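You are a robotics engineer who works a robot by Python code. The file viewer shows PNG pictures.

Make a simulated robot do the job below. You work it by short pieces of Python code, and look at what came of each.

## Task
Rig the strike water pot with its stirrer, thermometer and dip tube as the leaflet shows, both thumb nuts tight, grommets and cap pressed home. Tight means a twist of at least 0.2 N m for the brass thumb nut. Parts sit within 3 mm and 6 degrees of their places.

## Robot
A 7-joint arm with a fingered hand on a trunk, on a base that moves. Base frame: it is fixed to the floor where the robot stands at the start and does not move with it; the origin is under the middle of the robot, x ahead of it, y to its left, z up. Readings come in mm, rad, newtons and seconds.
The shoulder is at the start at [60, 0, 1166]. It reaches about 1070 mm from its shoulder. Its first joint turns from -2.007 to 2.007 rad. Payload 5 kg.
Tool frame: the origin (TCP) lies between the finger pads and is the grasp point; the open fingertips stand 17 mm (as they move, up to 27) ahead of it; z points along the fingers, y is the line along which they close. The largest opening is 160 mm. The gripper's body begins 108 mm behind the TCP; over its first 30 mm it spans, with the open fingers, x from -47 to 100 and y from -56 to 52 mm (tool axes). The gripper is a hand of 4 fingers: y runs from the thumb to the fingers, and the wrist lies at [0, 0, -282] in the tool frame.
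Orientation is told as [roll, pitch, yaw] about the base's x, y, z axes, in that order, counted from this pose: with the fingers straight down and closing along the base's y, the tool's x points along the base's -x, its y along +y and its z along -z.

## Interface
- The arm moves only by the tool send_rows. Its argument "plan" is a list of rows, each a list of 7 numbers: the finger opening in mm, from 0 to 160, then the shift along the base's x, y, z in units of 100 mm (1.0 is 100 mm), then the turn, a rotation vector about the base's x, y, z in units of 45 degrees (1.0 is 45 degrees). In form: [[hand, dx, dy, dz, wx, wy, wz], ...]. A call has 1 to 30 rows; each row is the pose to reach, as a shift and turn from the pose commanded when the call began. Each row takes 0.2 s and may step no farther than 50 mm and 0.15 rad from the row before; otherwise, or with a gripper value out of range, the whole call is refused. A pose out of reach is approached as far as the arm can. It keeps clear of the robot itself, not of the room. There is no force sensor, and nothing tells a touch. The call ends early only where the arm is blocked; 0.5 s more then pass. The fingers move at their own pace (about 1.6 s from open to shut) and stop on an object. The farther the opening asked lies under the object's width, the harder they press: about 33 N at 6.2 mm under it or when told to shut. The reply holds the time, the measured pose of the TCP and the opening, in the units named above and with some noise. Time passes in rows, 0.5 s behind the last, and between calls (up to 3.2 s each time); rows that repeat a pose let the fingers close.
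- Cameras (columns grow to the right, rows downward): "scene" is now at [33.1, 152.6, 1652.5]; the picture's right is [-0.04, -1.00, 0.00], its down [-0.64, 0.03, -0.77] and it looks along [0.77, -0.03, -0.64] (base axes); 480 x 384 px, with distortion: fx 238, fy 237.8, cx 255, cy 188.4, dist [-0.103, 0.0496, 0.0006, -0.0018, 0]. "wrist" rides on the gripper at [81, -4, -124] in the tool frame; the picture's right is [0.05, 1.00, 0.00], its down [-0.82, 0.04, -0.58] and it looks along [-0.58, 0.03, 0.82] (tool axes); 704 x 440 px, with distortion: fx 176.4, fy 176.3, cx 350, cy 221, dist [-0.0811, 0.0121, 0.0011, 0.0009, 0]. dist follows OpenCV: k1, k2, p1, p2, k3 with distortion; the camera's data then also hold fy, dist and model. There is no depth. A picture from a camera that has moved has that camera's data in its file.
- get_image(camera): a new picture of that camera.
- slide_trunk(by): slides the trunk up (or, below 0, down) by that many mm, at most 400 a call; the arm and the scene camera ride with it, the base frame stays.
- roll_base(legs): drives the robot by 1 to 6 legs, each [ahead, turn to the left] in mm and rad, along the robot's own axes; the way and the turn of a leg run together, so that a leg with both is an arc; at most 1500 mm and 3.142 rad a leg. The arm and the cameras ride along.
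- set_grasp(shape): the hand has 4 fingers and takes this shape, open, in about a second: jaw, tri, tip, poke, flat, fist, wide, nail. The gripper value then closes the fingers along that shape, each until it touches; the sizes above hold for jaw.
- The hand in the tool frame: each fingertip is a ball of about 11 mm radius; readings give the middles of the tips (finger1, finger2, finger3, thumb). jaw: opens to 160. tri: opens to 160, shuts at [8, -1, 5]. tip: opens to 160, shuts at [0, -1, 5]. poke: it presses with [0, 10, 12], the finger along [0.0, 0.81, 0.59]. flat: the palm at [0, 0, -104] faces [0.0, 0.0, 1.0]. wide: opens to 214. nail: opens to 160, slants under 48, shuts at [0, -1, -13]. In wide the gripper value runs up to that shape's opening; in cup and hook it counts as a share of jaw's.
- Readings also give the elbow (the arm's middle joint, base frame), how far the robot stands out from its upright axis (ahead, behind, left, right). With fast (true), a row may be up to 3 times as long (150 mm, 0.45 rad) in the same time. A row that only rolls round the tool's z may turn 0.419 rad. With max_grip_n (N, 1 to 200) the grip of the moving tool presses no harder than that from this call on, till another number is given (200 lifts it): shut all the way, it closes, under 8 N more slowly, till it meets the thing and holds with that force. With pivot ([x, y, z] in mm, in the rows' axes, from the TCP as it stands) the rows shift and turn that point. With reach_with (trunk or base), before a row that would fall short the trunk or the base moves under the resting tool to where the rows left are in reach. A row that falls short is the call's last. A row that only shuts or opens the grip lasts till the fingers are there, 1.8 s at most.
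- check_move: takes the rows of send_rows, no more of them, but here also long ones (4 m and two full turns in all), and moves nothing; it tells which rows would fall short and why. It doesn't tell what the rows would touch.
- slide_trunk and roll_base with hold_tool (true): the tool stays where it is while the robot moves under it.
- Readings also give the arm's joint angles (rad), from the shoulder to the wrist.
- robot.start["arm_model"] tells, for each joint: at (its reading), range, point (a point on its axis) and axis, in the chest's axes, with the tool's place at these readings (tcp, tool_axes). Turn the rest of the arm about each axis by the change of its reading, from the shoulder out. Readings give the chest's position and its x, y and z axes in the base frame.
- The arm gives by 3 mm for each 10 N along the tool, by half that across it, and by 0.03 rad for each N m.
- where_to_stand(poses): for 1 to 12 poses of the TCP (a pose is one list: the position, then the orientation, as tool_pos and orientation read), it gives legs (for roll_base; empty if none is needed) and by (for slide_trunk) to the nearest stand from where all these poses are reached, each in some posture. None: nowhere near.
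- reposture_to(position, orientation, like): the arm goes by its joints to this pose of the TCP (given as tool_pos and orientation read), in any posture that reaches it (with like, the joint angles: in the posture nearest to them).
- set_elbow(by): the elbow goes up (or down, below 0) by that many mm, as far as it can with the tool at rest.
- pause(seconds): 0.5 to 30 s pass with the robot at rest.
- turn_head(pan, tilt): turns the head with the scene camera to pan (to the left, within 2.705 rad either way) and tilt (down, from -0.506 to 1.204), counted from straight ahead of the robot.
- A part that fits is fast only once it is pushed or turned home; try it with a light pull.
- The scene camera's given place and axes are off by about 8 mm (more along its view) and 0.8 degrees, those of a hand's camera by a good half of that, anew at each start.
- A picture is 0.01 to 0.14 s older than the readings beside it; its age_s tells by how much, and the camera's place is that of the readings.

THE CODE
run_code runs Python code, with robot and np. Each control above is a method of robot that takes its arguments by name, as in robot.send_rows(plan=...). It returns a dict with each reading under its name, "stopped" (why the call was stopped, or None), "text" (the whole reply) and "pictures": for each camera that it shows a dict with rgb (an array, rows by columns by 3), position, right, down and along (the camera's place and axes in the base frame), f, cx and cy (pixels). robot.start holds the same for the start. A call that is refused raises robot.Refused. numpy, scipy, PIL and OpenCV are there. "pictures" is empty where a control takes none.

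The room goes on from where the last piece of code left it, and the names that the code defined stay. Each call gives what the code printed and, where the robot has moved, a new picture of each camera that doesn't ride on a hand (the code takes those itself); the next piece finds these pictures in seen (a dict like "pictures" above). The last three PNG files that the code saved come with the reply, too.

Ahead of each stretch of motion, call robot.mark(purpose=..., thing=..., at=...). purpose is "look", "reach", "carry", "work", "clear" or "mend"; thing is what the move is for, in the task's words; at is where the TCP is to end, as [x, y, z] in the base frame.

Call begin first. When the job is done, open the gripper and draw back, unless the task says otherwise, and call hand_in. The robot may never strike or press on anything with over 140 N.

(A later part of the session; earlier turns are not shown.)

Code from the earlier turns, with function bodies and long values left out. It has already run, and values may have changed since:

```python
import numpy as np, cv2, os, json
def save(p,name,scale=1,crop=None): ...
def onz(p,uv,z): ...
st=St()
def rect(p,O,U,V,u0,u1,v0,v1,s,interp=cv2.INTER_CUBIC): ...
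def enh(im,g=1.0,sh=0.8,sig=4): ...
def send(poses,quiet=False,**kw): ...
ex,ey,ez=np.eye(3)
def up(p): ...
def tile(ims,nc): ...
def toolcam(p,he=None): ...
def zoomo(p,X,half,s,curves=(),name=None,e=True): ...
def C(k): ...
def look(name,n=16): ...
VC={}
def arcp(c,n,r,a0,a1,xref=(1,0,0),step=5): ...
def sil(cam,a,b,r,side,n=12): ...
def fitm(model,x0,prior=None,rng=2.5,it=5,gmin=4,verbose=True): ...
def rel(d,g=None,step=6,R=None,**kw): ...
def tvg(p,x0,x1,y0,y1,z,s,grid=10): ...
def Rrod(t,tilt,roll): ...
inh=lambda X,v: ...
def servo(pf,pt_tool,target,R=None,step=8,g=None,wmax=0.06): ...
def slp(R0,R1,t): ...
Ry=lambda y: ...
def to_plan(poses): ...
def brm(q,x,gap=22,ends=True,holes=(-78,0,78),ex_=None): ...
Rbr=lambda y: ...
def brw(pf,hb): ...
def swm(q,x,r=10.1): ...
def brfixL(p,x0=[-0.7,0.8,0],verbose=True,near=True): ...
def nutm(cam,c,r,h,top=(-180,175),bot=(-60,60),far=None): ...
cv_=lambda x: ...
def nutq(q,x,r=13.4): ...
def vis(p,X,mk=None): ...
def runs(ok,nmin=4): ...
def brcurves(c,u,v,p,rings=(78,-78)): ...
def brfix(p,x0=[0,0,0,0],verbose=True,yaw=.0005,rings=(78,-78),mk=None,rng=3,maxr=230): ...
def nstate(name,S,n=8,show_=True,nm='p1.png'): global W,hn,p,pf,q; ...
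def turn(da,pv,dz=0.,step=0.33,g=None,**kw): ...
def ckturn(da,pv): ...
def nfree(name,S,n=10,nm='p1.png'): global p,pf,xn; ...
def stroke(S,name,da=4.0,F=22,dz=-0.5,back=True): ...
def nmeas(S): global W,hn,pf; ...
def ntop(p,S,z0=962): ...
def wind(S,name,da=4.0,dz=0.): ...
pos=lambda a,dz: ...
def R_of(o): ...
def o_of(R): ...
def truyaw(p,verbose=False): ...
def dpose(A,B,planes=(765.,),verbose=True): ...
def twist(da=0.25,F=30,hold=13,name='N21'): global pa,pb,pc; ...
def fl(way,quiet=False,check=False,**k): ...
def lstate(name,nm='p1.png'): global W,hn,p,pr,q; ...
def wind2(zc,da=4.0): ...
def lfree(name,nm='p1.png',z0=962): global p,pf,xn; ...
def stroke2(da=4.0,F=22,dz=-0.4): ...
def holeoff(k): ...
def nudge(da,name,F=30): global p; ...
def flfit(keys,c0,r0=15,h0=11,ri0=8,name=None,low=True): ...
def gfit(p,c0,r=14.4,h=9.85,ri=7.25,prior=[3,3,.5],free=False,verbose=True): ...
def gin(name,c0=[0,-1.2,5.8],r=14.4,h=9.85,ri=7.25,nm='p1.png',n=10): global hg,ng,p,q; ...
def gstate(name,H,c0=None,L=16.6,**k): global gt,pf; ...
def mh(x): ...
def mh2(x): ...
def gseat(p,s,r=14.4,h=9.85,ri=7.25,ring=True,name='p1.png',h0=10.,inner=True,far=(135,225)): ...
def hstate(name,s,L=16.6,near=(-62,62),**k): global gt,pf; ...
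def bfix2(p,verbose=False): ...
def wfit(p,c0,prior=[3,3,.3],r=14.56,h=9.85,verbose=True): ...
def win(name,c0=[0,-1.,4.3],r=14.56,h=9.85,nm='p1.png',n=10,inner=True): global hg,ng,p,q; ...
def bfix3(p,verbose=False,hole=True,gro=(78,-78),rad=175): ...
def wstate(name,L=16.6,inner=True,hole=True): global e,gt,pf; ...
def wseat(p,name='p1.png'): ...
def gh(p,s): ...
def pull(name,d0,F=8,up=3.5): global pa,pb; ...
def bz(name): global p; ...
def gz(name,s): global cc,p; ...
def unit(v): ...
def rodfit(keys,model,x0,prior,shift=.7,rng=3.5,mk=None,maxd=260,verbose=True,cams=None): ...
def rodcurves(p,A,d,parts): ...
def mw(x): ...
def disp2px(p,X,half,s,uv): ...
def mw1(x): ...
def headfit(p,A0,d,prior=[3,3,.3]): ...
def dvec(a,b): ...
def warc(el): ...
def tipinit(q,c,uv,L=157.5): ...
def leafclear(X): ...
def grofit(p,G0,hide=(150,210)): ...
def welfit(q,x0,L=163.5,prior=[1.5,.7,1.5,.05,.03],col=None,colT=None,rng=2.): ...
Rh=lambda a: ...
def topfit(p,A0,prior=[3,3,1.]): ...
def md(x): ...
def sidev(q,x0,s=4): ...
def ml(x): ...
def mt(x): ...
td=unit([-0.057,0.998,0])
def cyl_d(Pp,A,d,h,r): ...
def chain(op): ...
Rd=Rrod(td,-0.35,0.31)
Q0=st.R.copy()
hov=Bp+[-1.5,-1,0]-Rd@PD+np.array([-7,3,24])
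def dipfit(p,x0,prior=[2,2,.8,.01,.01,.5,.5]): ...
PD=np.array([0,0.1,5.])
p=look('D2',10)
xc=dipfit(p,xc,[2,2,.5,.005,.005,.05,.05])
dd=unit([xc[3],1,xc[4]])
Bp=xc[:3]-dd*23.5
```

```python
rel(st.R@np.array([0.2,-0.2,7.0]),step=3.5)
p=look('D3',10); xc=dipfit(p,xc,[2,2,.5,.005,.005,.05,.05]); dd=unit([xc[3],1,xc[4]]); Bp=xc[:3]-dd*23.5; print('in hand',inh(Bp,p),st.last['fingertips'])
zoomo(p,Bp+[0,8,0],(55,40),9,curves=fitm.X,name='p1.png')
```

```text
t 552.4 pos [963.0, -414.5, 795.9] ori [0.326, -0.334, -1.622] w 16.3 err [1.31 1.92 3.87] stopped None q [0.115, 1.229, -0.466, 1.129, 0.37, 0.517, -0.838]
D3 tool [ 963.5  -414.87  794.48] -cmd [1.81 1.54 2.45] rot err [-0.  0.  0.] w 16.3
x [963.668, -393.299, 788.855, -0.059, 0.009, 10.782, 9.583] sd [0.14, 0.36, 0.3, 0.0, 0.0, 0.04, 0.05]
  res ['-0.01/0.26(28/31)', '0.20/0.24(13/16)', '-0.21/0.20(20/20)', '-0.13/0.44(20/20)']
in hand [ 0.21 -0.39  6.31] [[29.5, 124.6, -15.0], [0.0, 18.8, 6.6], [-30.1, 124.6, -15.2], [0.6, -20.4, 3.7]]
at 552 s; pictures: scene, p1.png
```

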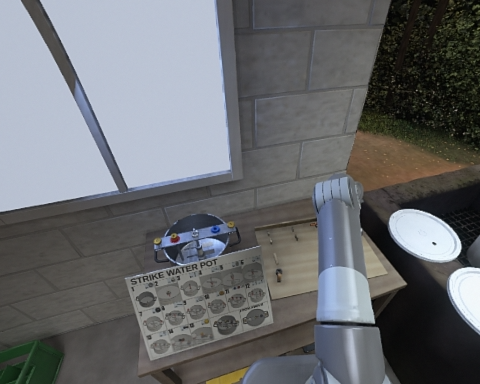

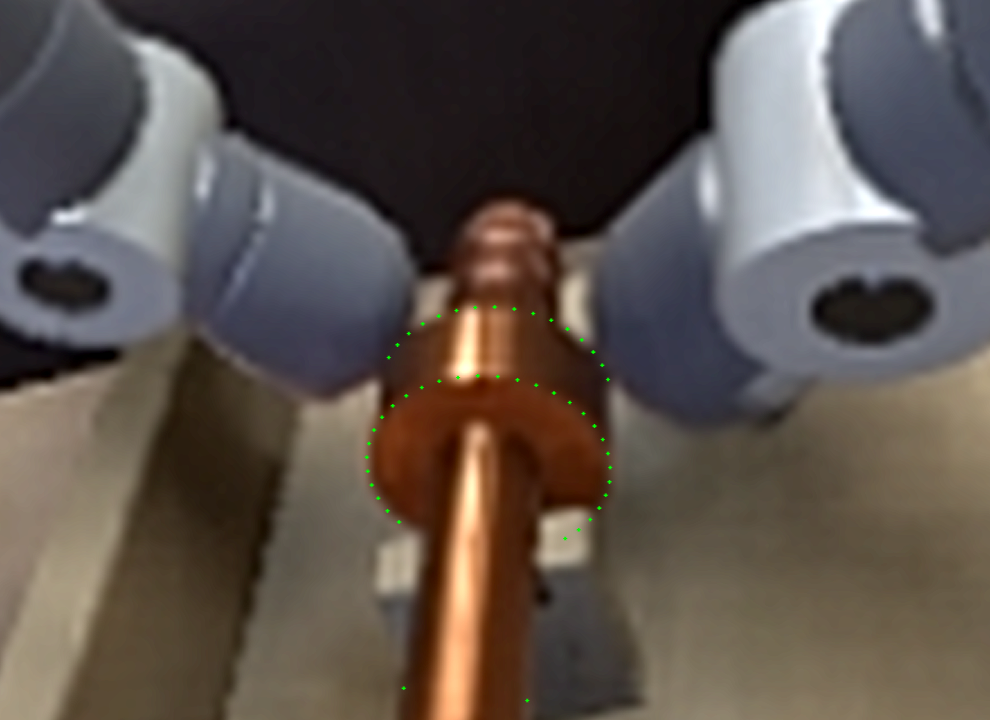

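```python
robot.mark(purpose='carry',thing='dip tube, raise it by its barb',at=[955,-412,823])
nd=unit(np.cross(st.R[:,1],td)); nd*=np.sign(nd[2]); print(nd)
p0=st.p+st.R@np.array([0,0,0.4]); Q=st.R.copy()
send([(p0,Q,0)]*4+[(p0+td*a+nd*d_,Q,0) for a,d_ in((0,3),(0.2,9),(0.9,18),(2.3,30))],max_grip_n=10)
p=look('D4',10); print(st.last['fingertips']); q=toolcam(p)
def dipin(q,x0,prior=[1.5,.7,1.5,.1,.03],tip=False,Lp=204.,col=None,colT=None):
    def m(x):
        d=dvec(x[3],x[4]); C=x[:3]+23.5*d; xr=q['position']-C
        o=[(q,arcp(C,d,10.82,*((-135,135) if face>25 else (-65,65)),xr,9),None,C-d*(0 if face>25 else 5)),(q,arcp(C-d*9.6,d,10.82,-65,65,xr,9),None,C)]
        if tip: o+=[(q,sil(q,x[:3]+d*(Lp-60),x[:3]+d*(Lp-3),4.7,sg,14),col,x[:3]+d*(Lp-20)) for sg in(1,-1)]+[(q,arcp(x[:3]+d*Lp,d,4.2,-55,55,xr,18),colT,C)]
        else: o+=[(q,sil(q,C+d*25,C+d*75,4.7,sg,14),col,C+d*50) for sg in(1,-1)]
        return o
    face=(q['position']-np.array(x0[:3])-23.5*dvec(*x0[3:]))@dvec(*x0[3:])
    return fitm(m,x0,prior,rng=2.5,it=7)
xq=dipin(q,[0.2,-0.3,6,np.pi/2+0.35-0.18,0.]); zoomo(q,np.array([15,0,5.]),(55,45),9,curves=fitm.X,name='p1.png')
```

```text
[-0.3  -0.02  0.95]
t 555.1 pos [953.8, -413.6, 821.8] ori [0.328, -0.334, -1.622] w 8.0 err [1.26 1.17 1.56] stopped None q [0.108, 1.154, -0.464, 1.204, 0.36, 0.513, -0.853]
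D4 tool [ 954.11 -413.7   821.51] -cmd [1.57 1.07 1.27] rot err [-0.  0.  0.] w 8.0
[[30.5, 94.5, 4.5], [-0.5, 14.1, 5.8], [-30.2, 94.1, 3.5], [-0.5, -15.1, 3.6]]
x [-0.655, -0.161, 4.7, 1.744, 0.005] sd [0.24, 0.08, 0.56, 0.01, 0.0]
  res ['0.08/0.32(29/31)', '0.00/0.18(15/15)', '-0.10/0.25(13/14)', '-0.18/0.34(13/14)']
at 555 s; pictures: scene, p1.png
```

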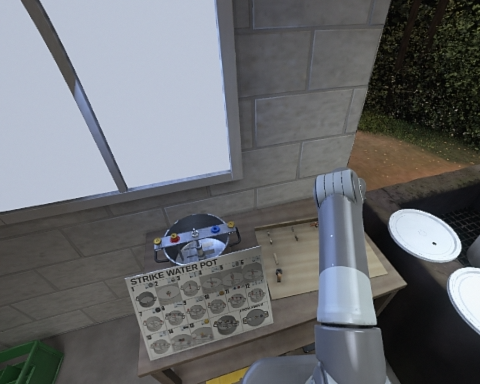

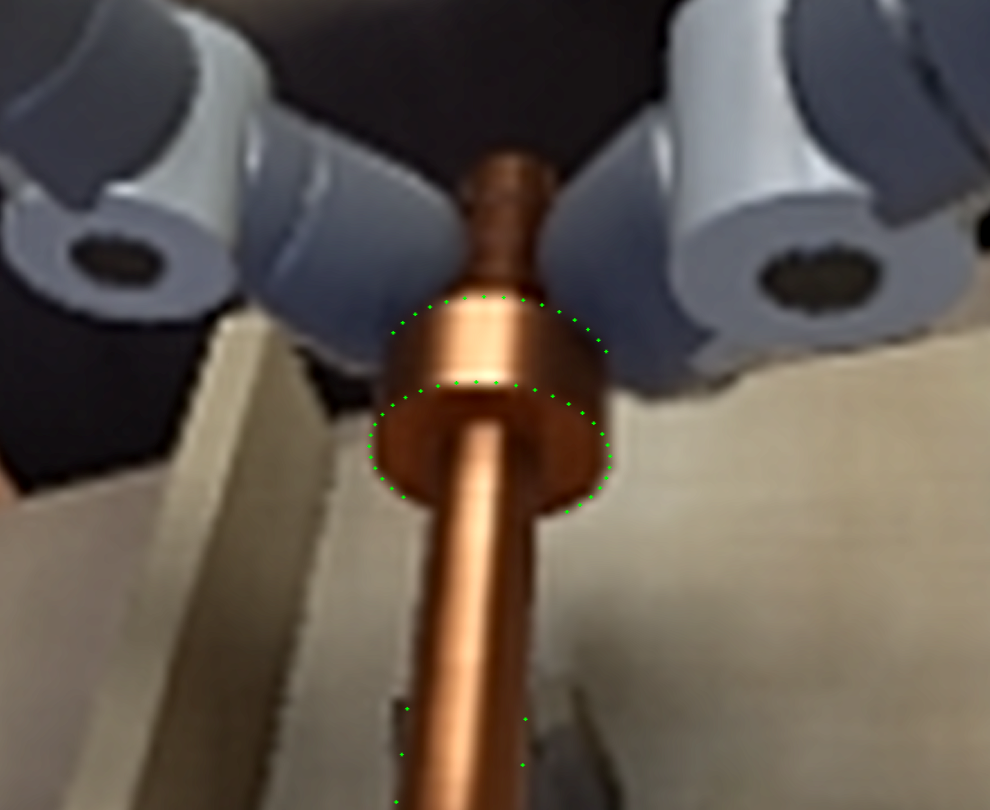

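```python
PD=np.array([0,0,5.]); O_=np.array([955.,-219,770])
def darc(el):
    u=(el-0.18)/(np.pi/2-0.18); rho=0.31-0.27*u; Q=Rrod(td,-0.35+0.37*u,rho); n=unit(np.cross(Q[:,1],td)); n*=np.sign(n[2])
    return O_+203*(-td*np.cos(el)+n*np.sin(el)),Q
robot.mark(purpose='carry',thing='dip tube, raise it upright',at=[945,-215,1015])
He,Re=darc(np.pi/2)
fl([(*darc(e),None) for e in(0.48,0.72,0.96,1.2,1.42)]+[(He+[0,0,12],Re,None),(He+[-4,6,42],Re,None)],vmax=26,acc=8,pivot=PD,check=True)
p=look('D5',10); print(st.last['fingertips']); q=toolcam(p); zoomo(q,np.array([30,0,80.]),(80,90),5,name='p1.png')
```

```text
t 558.6 pos [943.9, -212.7, 1021.1] ori [0.039, 0.016, -1.515] w 0.0 err [1.2  0.87 1.27] stopped None q [-0.042, 0.901, -0.475, 1.031, -0.019, 1.499, -0.977]
D5 tool [ 945.2  -212.63 1021.74] -cmd [2.5  0.94 1.91] rot err [-0.01  0.   -0.  ] w 0.0
[[29.6, 104.4, 1.6], [-0.8, 8.0, 6.5], [-30.1, 103.9, 0.2], [-1.0, -10.4, 4.2]]
at 559 s; pictures: scene, p1.png
```

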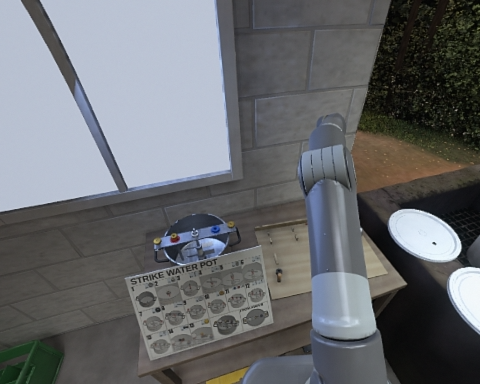

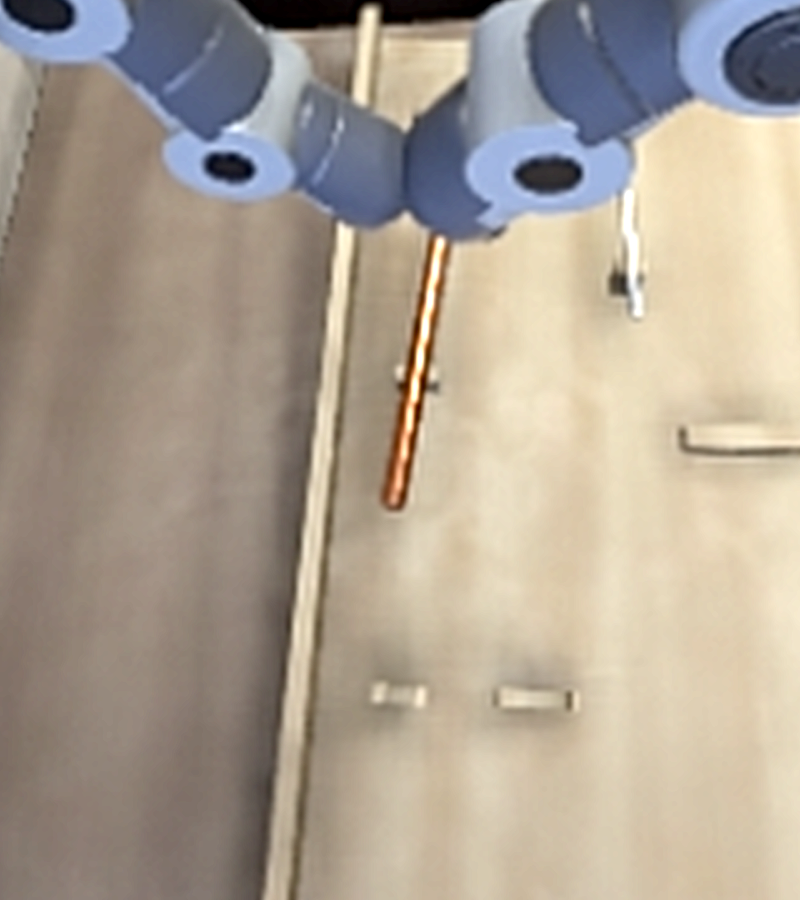

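```python
p=look('D5',16); save(np.ascontiguousarray(up(p['rgb'][::-1,::-1],2)) if False else cv2.resize(np.ascontiguousarray(p['rgb'][::-1,::-1]),None,fx=2,fy=2,interpolation=cv2.INTER_CUBIC),'p1.png')
save(tvg(p,840,1020,-480,-160,780.,4),'p2.png')
```

```text
D5 tool [ 945.2  -212.63 1021.74] -cmd [2.5  0.94 1.91] rot err [-0.01  0.   -0.  ] w 0.0
at 559 s; pictures: p1.png, p2.png
```

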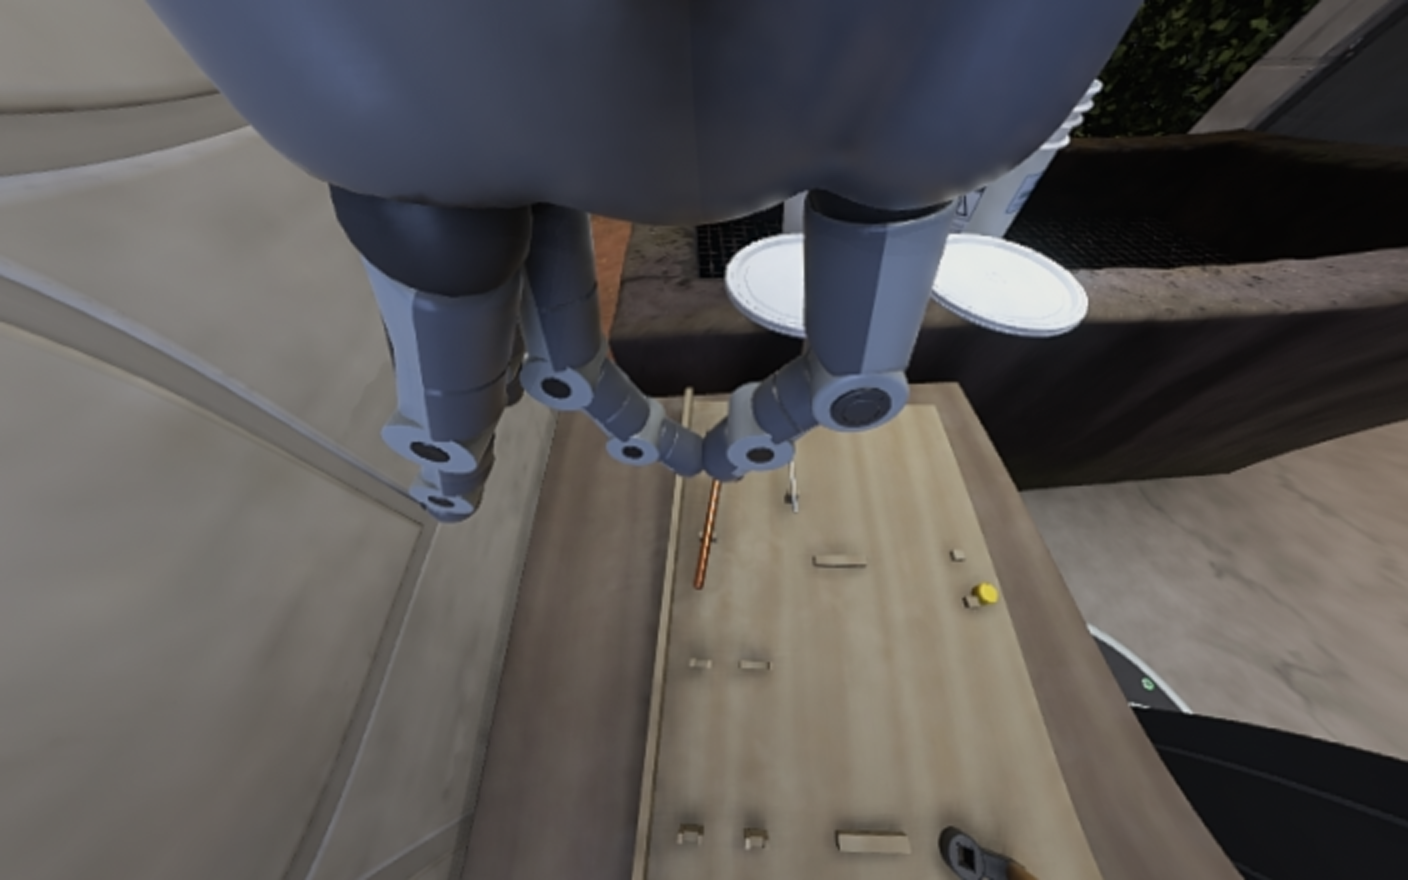

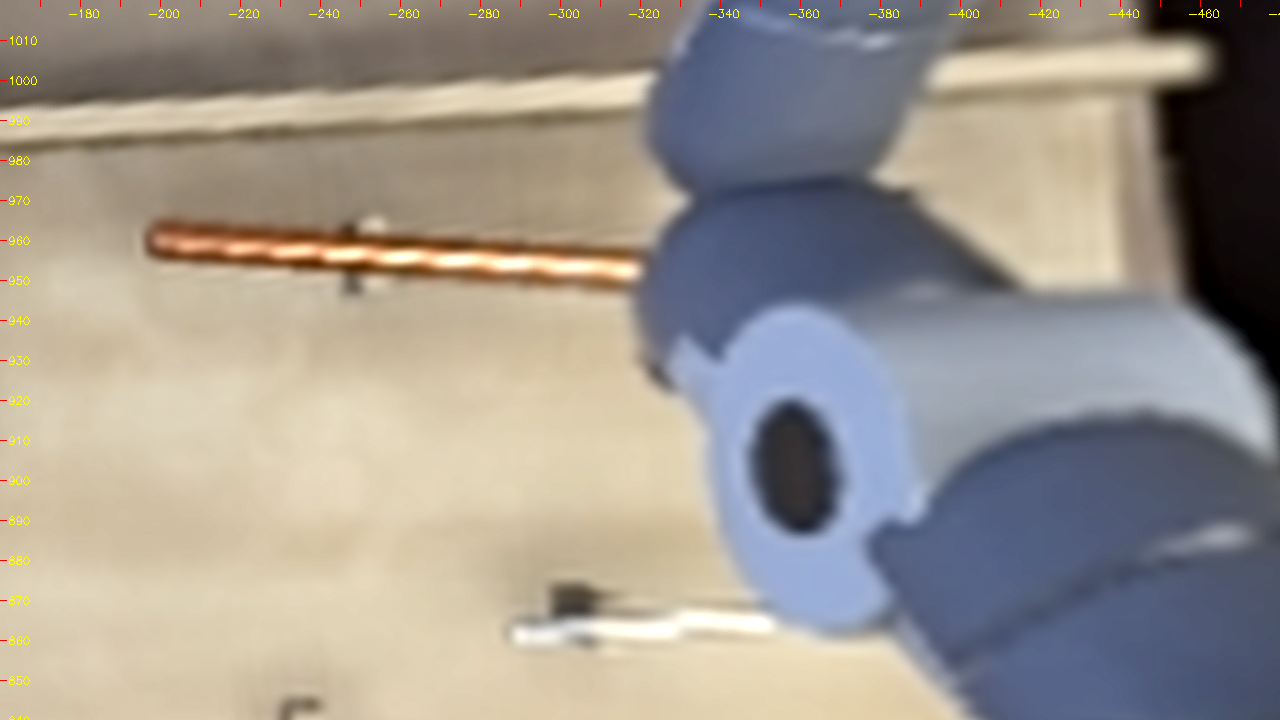

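```python
robot.mark(purpose='mend',thing='dip tube, pick it up again by its collar',at=[945,-380,830])
t2=unit([0.065,1,0]); Rd=Rrod(t2,-0.05,0.12)
fl([([938,-320,900],Rd,44),([940,-378,838],Rd,44)],vmax=42,check=True)
p=look('D6',14); zoomo(p,np.array([940,-365,780.]),(110,90),4.5,name='p1.png')
```

```text
t 560.8 pos [940.7, -376.7, 837.5] ori [0.119, -0.049, -1.643] w 44.0 err [ 0.7  1.3 -0.5] stopped None q [0.197, 1.229, -0.457, 0.895, 0.208, 1.15, -0.951]
D6 tool [ 941.3  -377.02  837.74] -cmd [ 1.3   0.98 -0.26] rot err [ 0.  0. -0.] w 44.0
at 561 s; pictures: scene, p1.png
```

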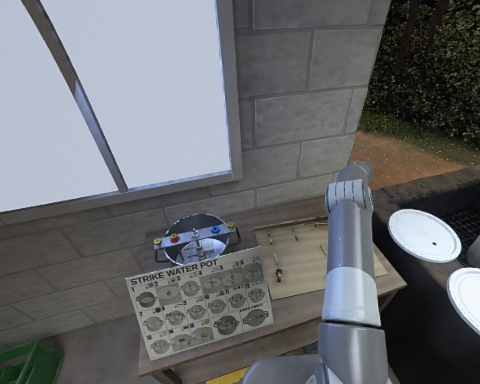

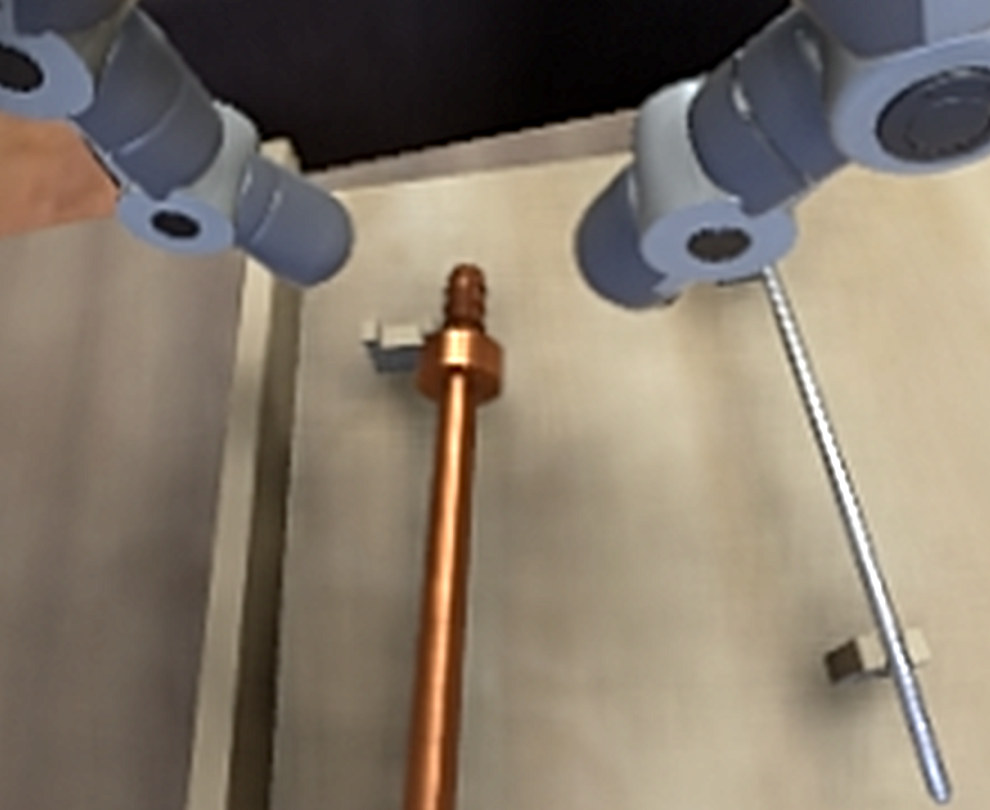

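```python
c_=np.array([940,-365,780.]); u=disp2px(p,c_,(110,90),4.5,(459,385))
for z in(778,784,790):
    C0_=onz(p,u,z); xc=dipfit(p,list(C0_)+[0.06,0.05,10.82,9.6],[3,3,6,.03,.03,.05,.05])
p5=VC['D5']; print(onz(p5,disp2px(toolcam(p5),np.array([30,0,80.]),(80,90),5,(394,506)),790.))
for uv in((371,328),(402,333),(420,336)): print([np.round(onz(p,disp2px(p,c_,(110,90),4.5,uv),z),1) for z in(783,789)])
print(np.round(onz(p,disp2px(p,c_,(110,90),4.5,(376,371)),766.8),1))
zoomo(p,xc[:3]+[8,-8,0],(40,35),12,curves=fitm.X,name='p1.png')
save(tile([zoomo(VC[k],np.array([962,-386,785.]),(30,26),9) for k in('D1','K21','T2','M1')],2),'p2.png')
```

```text
x [948.69, -370.209, 780.852, 0.058, 0.069, 10.794, 9.595] sd [0.14, 0.5, 1.02, 0.0, 0.01, 0.05, 0.05]
  res ['0.05/0.19(29/31)', '0.06/0.30(16/16)', '-0.06/0.18(20/20)', '-0.06/0.16(20/20)']
x [948.645, -370.025, 781.231, 0.059, 0.066, 10.789, 9.592] sd [0.14, 0.5, 1.02, 0.0, 0.01, 0.05, 0.05]
  res ['0.04/0.19(29/31)', '0.08/0.29(16/16)', '-0.05/0.15(20/20)', '-0.04/0.16(20/20)']
x [948.606, -369.85, 781.6, 0.059, 0.064, 10.785, 9.589] sd [0.14, 0.5, 1.02, 0.0, 0.01, 0.05, 0.05]
  res ['0.02/0.19(29/31)', '0.10/0.29(16/16)', '-0.02/0.13(20/20)', '-0.04/0.17(20/20)']
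[ 958.56 -196.04  790.  ]
[array([ 971.3, -386.8,  783. ]), array([ 969.8, -383.4,  789. ])]
[array([ 963. , -384.8,  783. ]), array([ 961.8, -381.4,  789. ])]
[array([ 958.3, -383.6,  783. ]), array([ 957.2, -380.3,  789. ])]
[ 973.1 -382.6  766.8]
at 561 s; pictures: p1.png, p2.png
```

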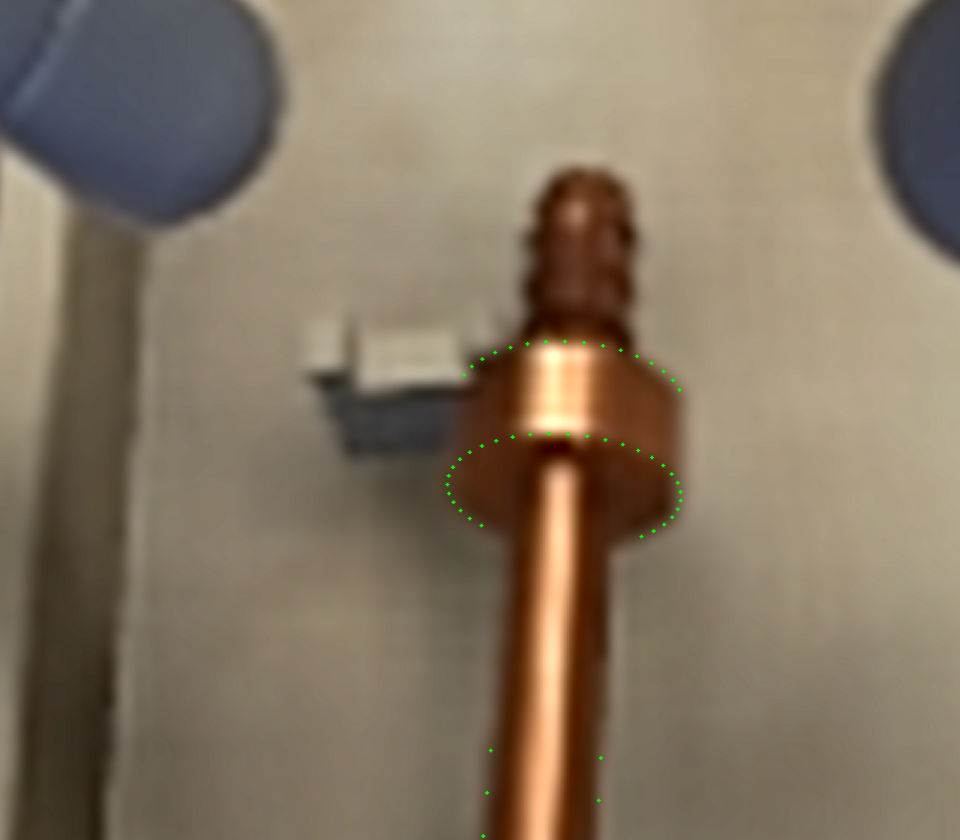

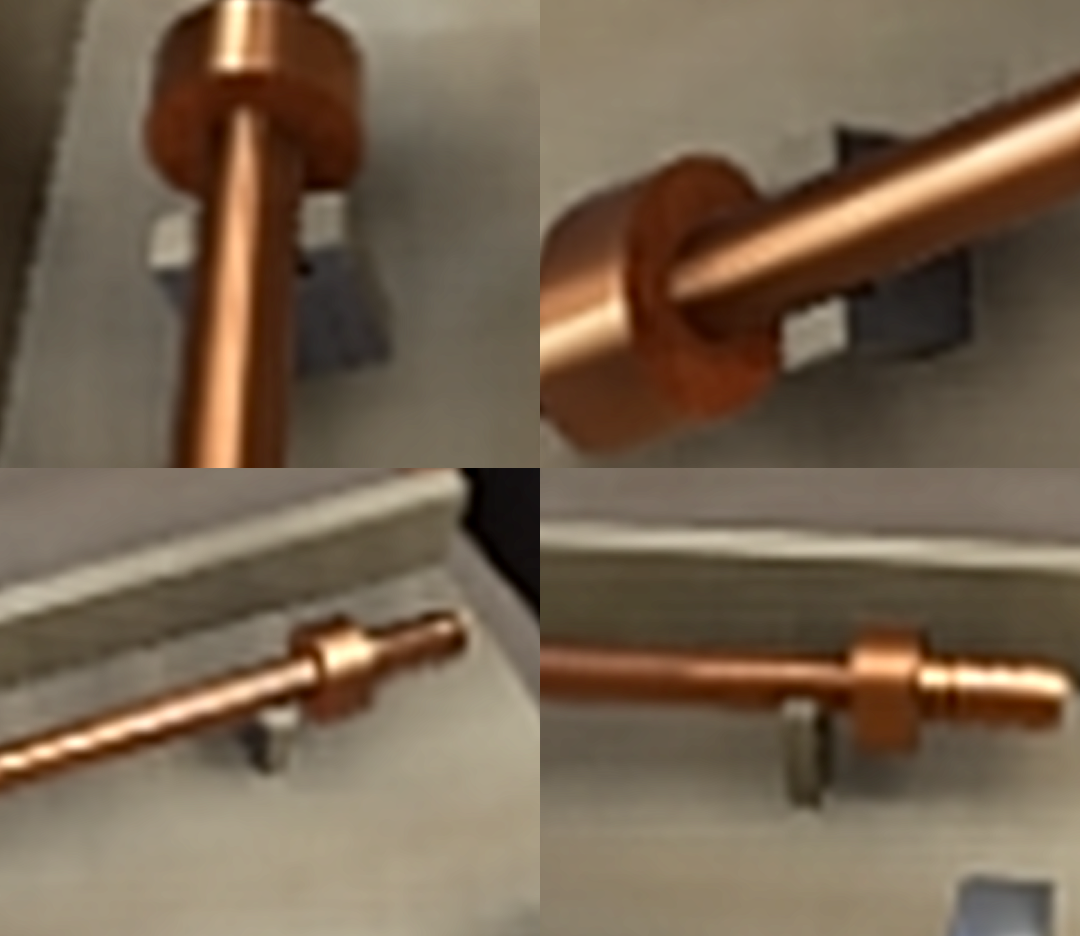

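```python
Cc=np.array([949.0,-371.8,777.9]); Tt_=np.array([958.6,-196,792.2]); d2=unit(Tt_-Cc); Gp=Cc+d2*67; print(Gp,np.linalg.norm(Tt_-Cc))
t2=unit([d2[0],d2[1],0]); Rd=Rrod(t2,0.0,0.16); PD=np.array([0,0.1,5.])
robot.mark(purpose='mend',thing='dip tube, pinch it near its balance point',at=[952,-305,790])
hov=Gp+[-1.3,-1,-0.8]-Rd@(PD+[0,0,13])
fl([(hov+[-3,-22,18],Rd,15),(hov,Rd,15)],vmax=30,check=True)
p=look('D7',12); print(st.last['fingertips'])
def tubefit(p,G0,d0,s=(12,80),prior=[2,.4,.01]):
    def m(x):
        G=G0+[x[0],0,x[1]]; d=unit(d0+[x[2],0,0]); return [(p,sil(p,G+d*s[0],G+d*s[1],4.7,sg,24),None,G+d*40) for sg in(1,-1)]
    x=fitm(m,[0,0,0],prior,rng=2.5,it=7); return G0+[x[0],0,x[1]],unit(d0+[x[2],0,0])
G1,d1=tubefit(p,Gp,d2,(5,45)); print(G1,'in hand',inh(G1,p)); zoomo(p,Gp,(80,70),6,curves=fitm.X,name='p1.png')
```

```text
[ 952.64 -305.12  783.32] 176.641699493636
t 562.0 pos [950.0, -302.9, 802.3] ori [0.159, 0.0, -1.626] w 18.3 err [1.62 3.06 2.02] stopped None q [0.126, 1.192, -0.384, 1.061, 0.298, 0.97, -0.909]
D7 tool [ 950.69 -304.13  802.66] -cmd [2.32 1.82 2.38] rot err [ 0.  0. -0.] w 18.3
[[30.6, 122.8, -13.6], [0.2, 15.3, 4.6], [-30.1, 122.8, -13.2], [-0.1, -21.2, 3.1]]
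x [0.063, 0.344, 0.001] sd [0.11, 0.37, 0.0]
  res ['-0.08/0.13(24/24)', '-0.11/0.16(24/24)']
[ 952.7  -305.12  783.67] in hand [-0.87 -0.98 19.08]
at 562 s; pictures: scene, p1.png
```

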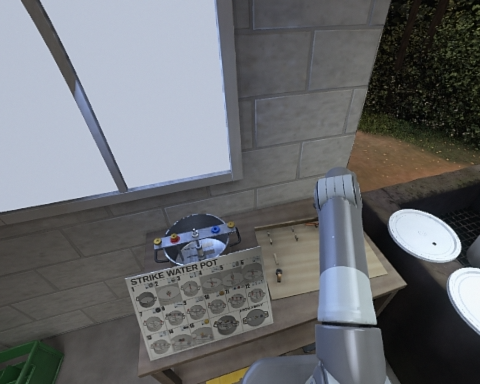

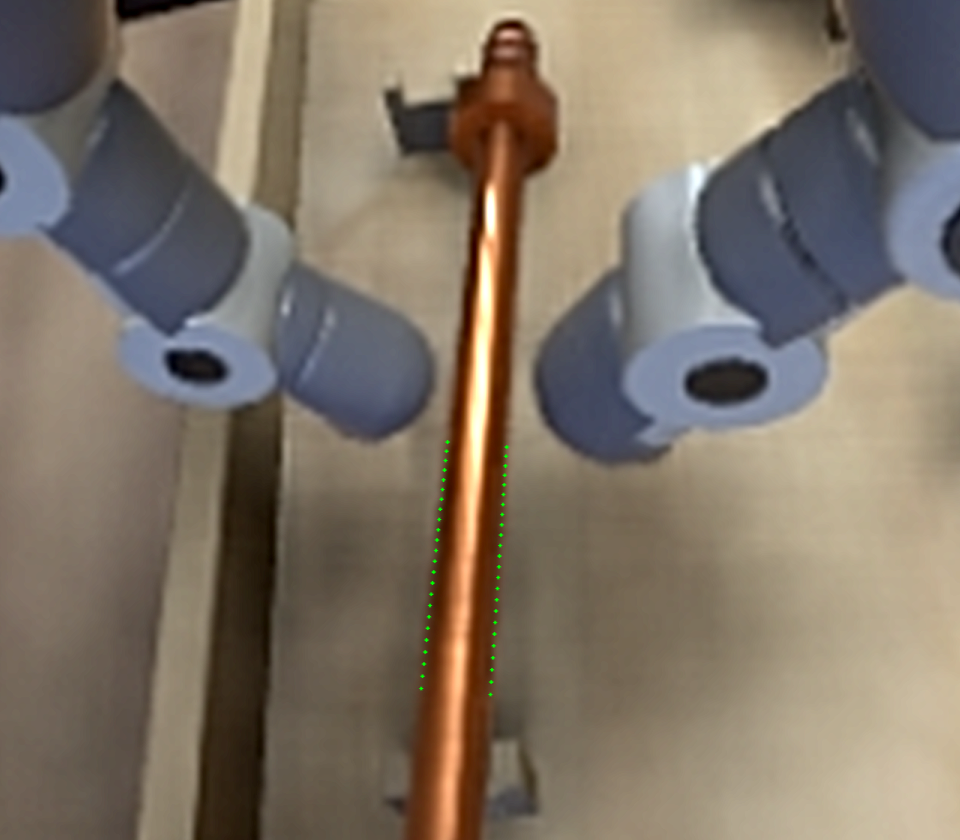

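```python
servo(p,np.array([0,-0.6,5.6]),G1,step=5)
p=look('D8',10); G1,d1=tubefit(p,G1,d2,(15,50)); print(G1,'in hand',inh(G1,p),st.last['fingertips']); zoomo(p,Gp,(60,50),8,curves=fitm.X,name='p1.png')
```

```text
t 562.9 pos [951.3, -304.8, 789.8] ori [0.159, 0.001, -1.626] w 14.1 err [1.21 2.13 2.89] stopped None q [0.133, 1.22, -0.379, 1.038, 0.3, 0.965, -0.904]
D8 tool [ 951.85 -305.83  789.89] -cmd [1.76 1.09 2.98] rot err [ 0.  0. -0.] w 14.1
x [-0.238, 0.579, 0.002] sd [0.13, 0.36, 0.0]
  res ['-0.09/0.15(24/24)', '-0.20/0.19(24/24)']
[ 952.47 -305.12  784.25] in hand [ 0.74 -0.33  5.66] [[30.5, 125.3, -15.2], [0.1, 18.6, 6.6], [-30.7, 125.5, -15.1], [0.0, -20.1, 4.8]]
at 563 s; pictures: scene, p1.png
```

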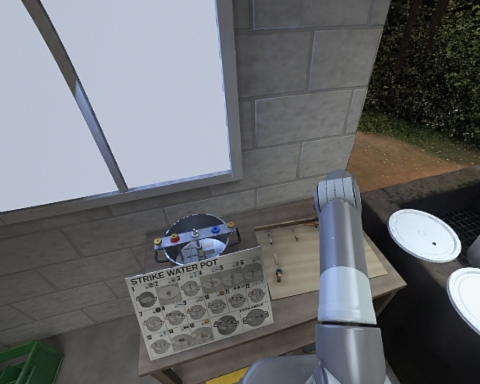

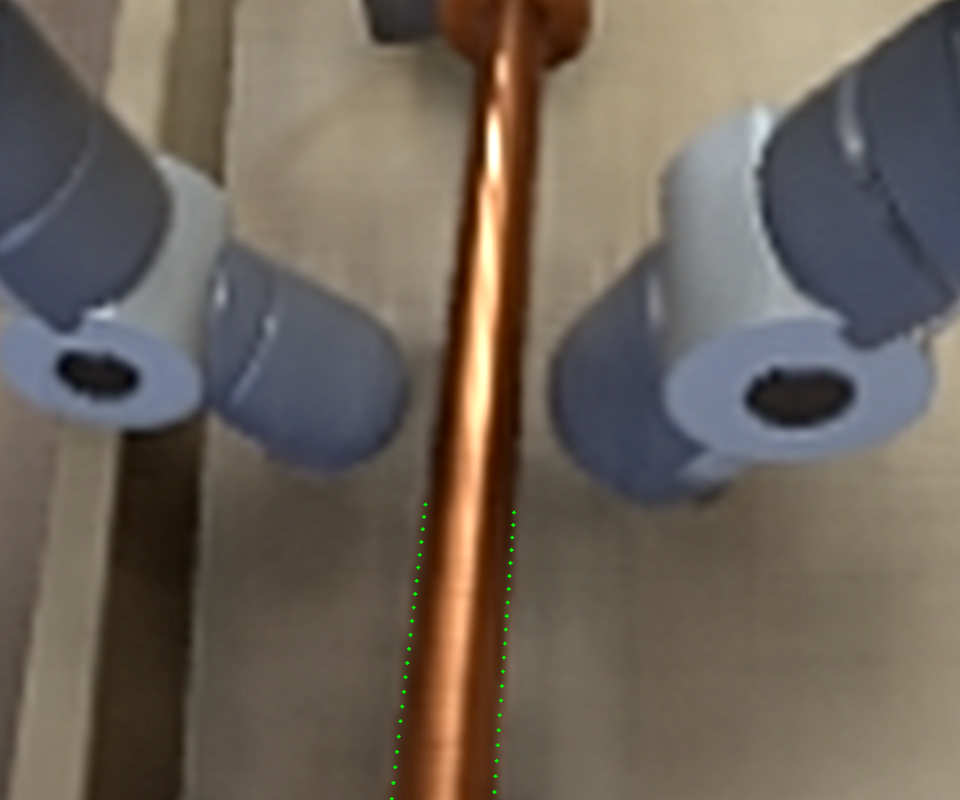

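```python
robot.mark(purpose='mend',thing='dip tube, lay it over the free bar',at=[815,-189,787])
p0=st.p+[0,0,-0.3]; Q=st.R.copy()
send([(p0,Q,0)]*5+[(p0+np.array([-0.16,0.08,1])*d_,Q,0) for d_ in(3,8,16,25)],max_grip_n=18)
p=look('D9',10); q=toolcam(p); print(st.last['fingertips'])
def midin(q,x0):
    def m(x):
        d=dvec(x[3],x[4]); C=x[:3]-x[5]*d; xr=q['position']-C
        return [(q,arcp(C,d,10.82,30,140,xr,9),None,C),(q,arcp(C,d,10.82,-140,-30,xr,9),None,C)]+[(q,sil(q,x[:3]+d*18,x[:3]+d*75,4.7,sg,20),None,x[:3]+d*50) for sg in(1,-1)]
    return fitm(m,x0,[.01,.5,.7,.15,.03,1.5],rng=4,it=8)
xm=midin(q,[0,-0.2,5.6,np.pi/2+0.1,0,67]); d=dvec(xm[3],xm[4]); print('dir',p['tR']@d,'collar',p['tp']+p['tR']@(xm[:3]-xm[5]*d),'tip',p['tp']+p['tR']@(xm[:3]+112*d)); zoomo(q,np.array([0,0,5.]),(80,90),5,curves=fitm.X,name='p1.png')
```

```text
t 565.8 pos [946.5, -304.9, 811.1] ori [0.159, 0.001, -1.626] w 6.5 err [ 0.41  0.03 -0.51] stopped None q [0.126, 1.164, -0.379, 1.091, 0.291, 0.969, -0.913]
D9 tool [ 946.9  -304.74  811.42] -cmd [ 0.8   0.19 -0.18] rot err [-0.  0. -0.] w 6.5
[[29.9, 104.8, 0.3], [0.5, 11.2, 6.3], [-29.2, 97.9, 4.9], [0.4, -13.6, 2.8]]
x [-0.0, -0.03, 3.651, 1.669, 0.015, 66.273] sd [0.01, 0.05, 0.44, 0.01, 0.0, 0.95]
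  res ['-0.21/0.26(11/13)', '-0.11/0.21(11/13)', '-0.11/0.14(20/20)', '-0.11/0.18(20/20)']
dir [0.05 0.99 0.1 ] collar [ 943.82 -370.62  801.25] tip [ 953.56 -193.49  818.91]
at 566 s; pictures: scene, p1.png
```

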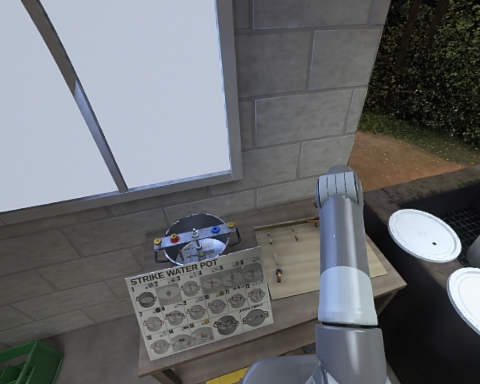

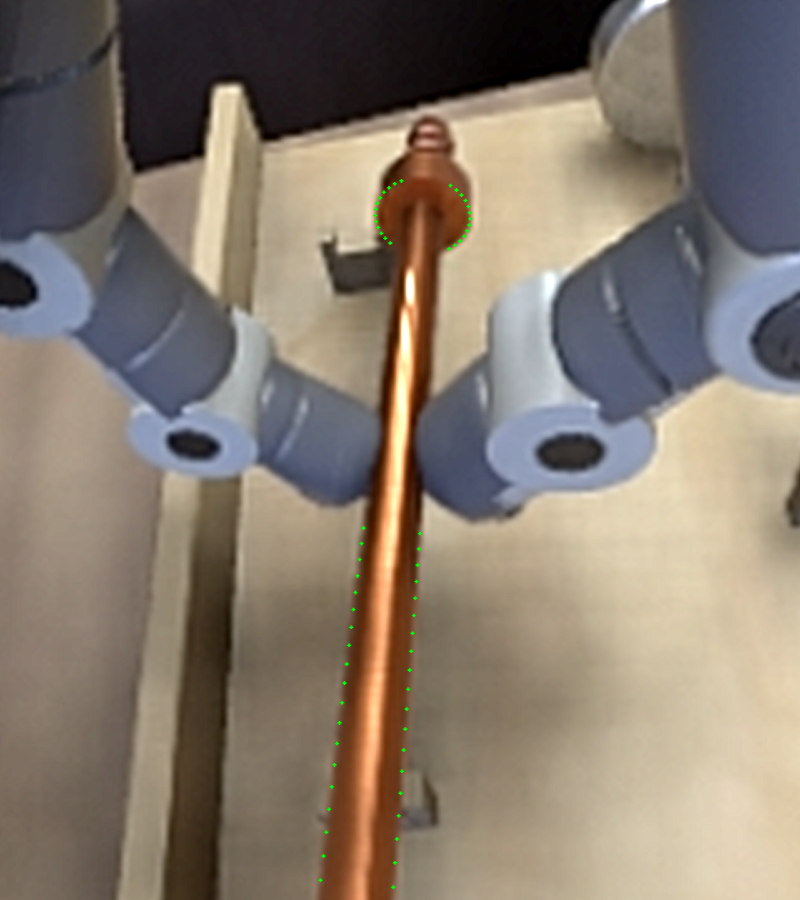

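```python
cA=np.array([901,-133,783.]); cB=np.array([891,-14,783.])
ks=['Tw6','D5','Bg1','Tw1','T1','Tw4']
for nm,c in(('A',cA),('B',cB)):
    o=[]
    for k,p_ in VC.items():
        d=c-p_['position']; dist=np.linalg.norm(d)
        if dist<300 and d@p_['along']>0.4*dist and vis(p_,c[None])[0] and k[0] in 'TDBWN': o.append((round(dist),k,round(np.degrees(np.arcsin(-d[2]/dist)))))
    print(nm,sorted(o)[:14])
def vrect(p,y0,x0,s=9):
    im=np.ascontiguousarray(enh(rect(p,np.array([0,y0,0.]),-ex,ez,-x0-24,-x0+24,760,798,s,cv2.INTER_LANCZOS4),0.9,0.3,5))
    for x_ in range(int(np.ceil((x0-24)/5))*5,int(x0+24),5):
        u=int((x0+24-x_)*s); cv2.line(im,(u,0),(u,6),(255,0,0),1); 
        if x_%10==0: cv2.putText(im,str(x_),(u-12,18),0,0.4,(255,0,0),1)
    for z in range(765,798,5):
        v=int((798-z)*s); cv2.line(im,(0,v),(6,v),(255,0,0),1); cv2.putText(im,str(z),(8,v+4),0,0.4,(255,0,0),1)
    return im
save(tile([tvg(VC[k],c[0]-24,c[0]+24,c[1]-20,c[1]+20,783.,8) for c in(cA,cB) for k in('Tw6','D5','Tw1','Bg1')],4),'p1.png')
save(tile([zoomo(VC[k],c,(24,20),8) for c in(cA,cB) for k in('Tw6','D5','Tw1','Tw5')],4),'p2.png')
```

```text
A [(176, 'N2', 49), (177, 'Bg2', 51), (196, 'Bg1', 55), (198, 'Bg3', 55), (291, 'W2', 27)]
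B [(133, 'N2', 85), (160, 'N3', 86), (168, 'N1', 86), (169, 'Tw3', 53), (190, 'Tw4', 58), (199, 'Tw2', 53), (219, 'Tw1', 57), (252, 'Tw5', 66)]
at 566 s; pictures: p1.png, p2.png
```

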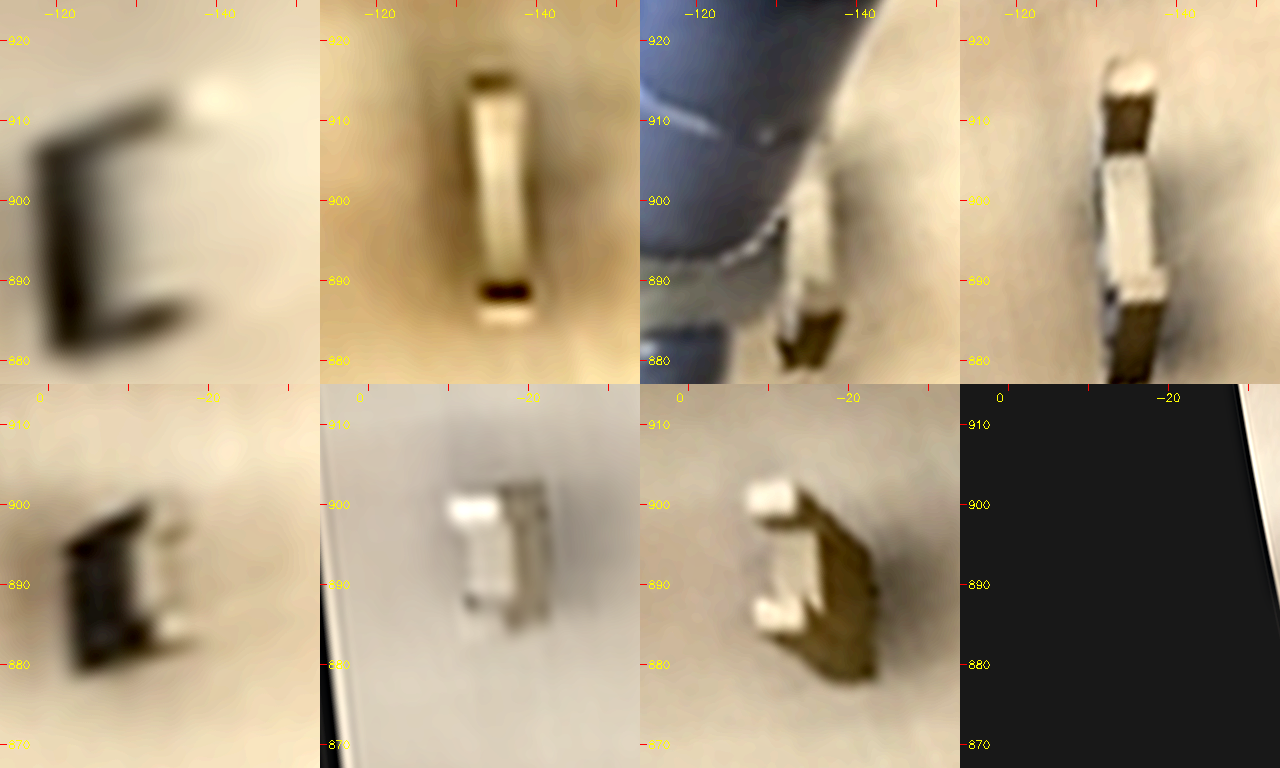

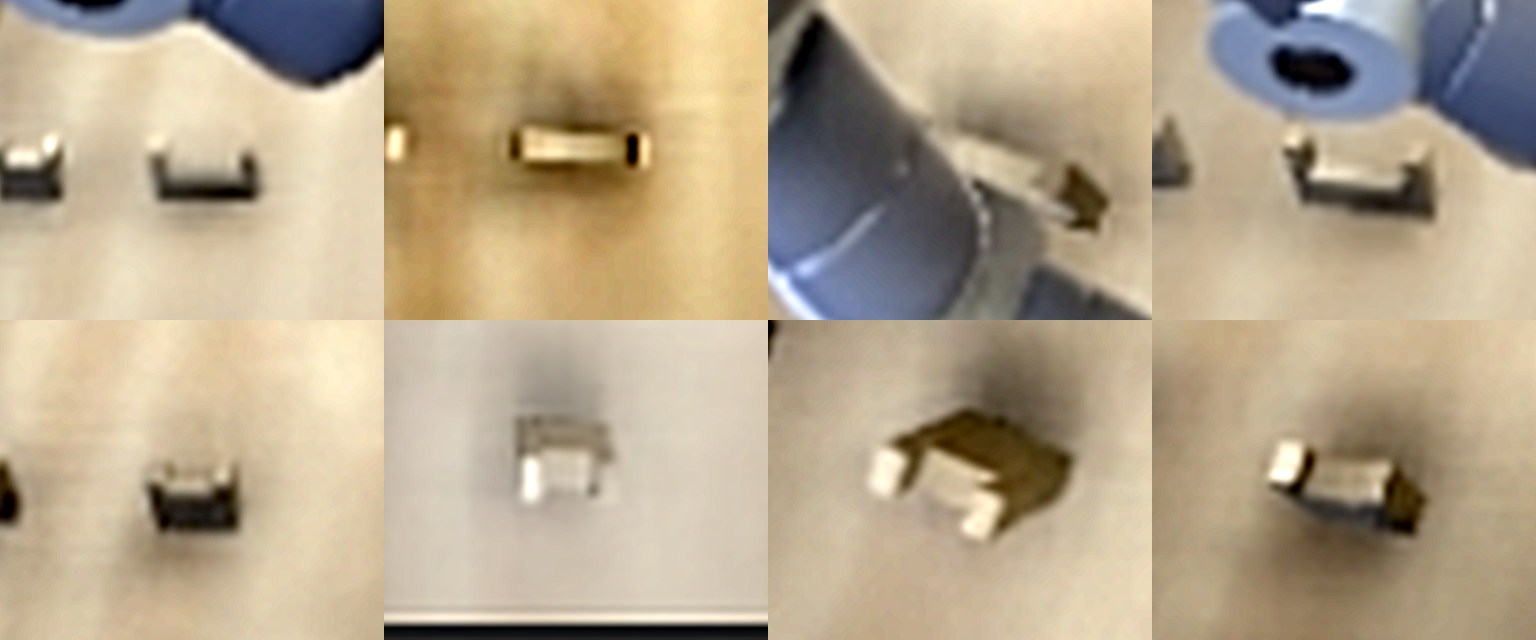

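```python
t3=unit([-0.06,1,0]); Rb=Rrod(t3,0.13,0.0); PM=xm[:3].copy(); Gs=np.array([797.,-201,783.5])
fl([([940,-275,828],slp(st.R,Rb,.2),None),([880,-205,824],slp(st.R,Rb,.8),None),(Gs+[4,0,20],Rb,None),(Gs+[-1,-1,7],Rb,None)],vmax=32,acc=10,pivot=PM,check=True)
p=look('D10',10); q=toolcam(p); xm=midin(q,xm); d=dvec(xm[3],xm[4]); print('dir',p['tR']@d,'pinch',p['tp']+p['tR']@xm[:3],'collar',p['tp']+p['tR']@(xm[:3]-xm[5]*d),'tip',p['tp']+p['tR']@(xm[:3]+112*d)); zoomo(q,np.array([0,0,5.]),(100,100),4.5,curves=fitm.X,name='p1.png')
```

```text
t 568.1 pos [797.9, -200.5, 795.7] ori [-0.001, 0.125, -1.508] w 6.5 err [1.84 1.97 1.58] stopped None q [0.07, 0.927, -0.3, 1.637, 0.325, 0.852, -1.077]
D10 tool [ 797.52 -200.9   795.35] -cmd [1.47 1.57 1.23] rot err [-0. -0.  0.] w 6.5
x [-0.0, -0.089, 2.223, 1.649, 0.008, 66.726] sd [0.01, 0.05, 0.45, 0.01, 0.0, 0.94]
  res ['-0.09/0.23(11/13)', '-0.07/0.23(10/13)', '-0.08/0.14(20/20)', '-0.09/0.21(20/20)']
dir [-0.05  0.98  0.2 ] pinch [ 797.42 -200.62  793.14] collar [ 800.94 -265.86  779.55] tip [791.51 -91.13 815.95]
at 568 s; pictures: scene, p1.png
```

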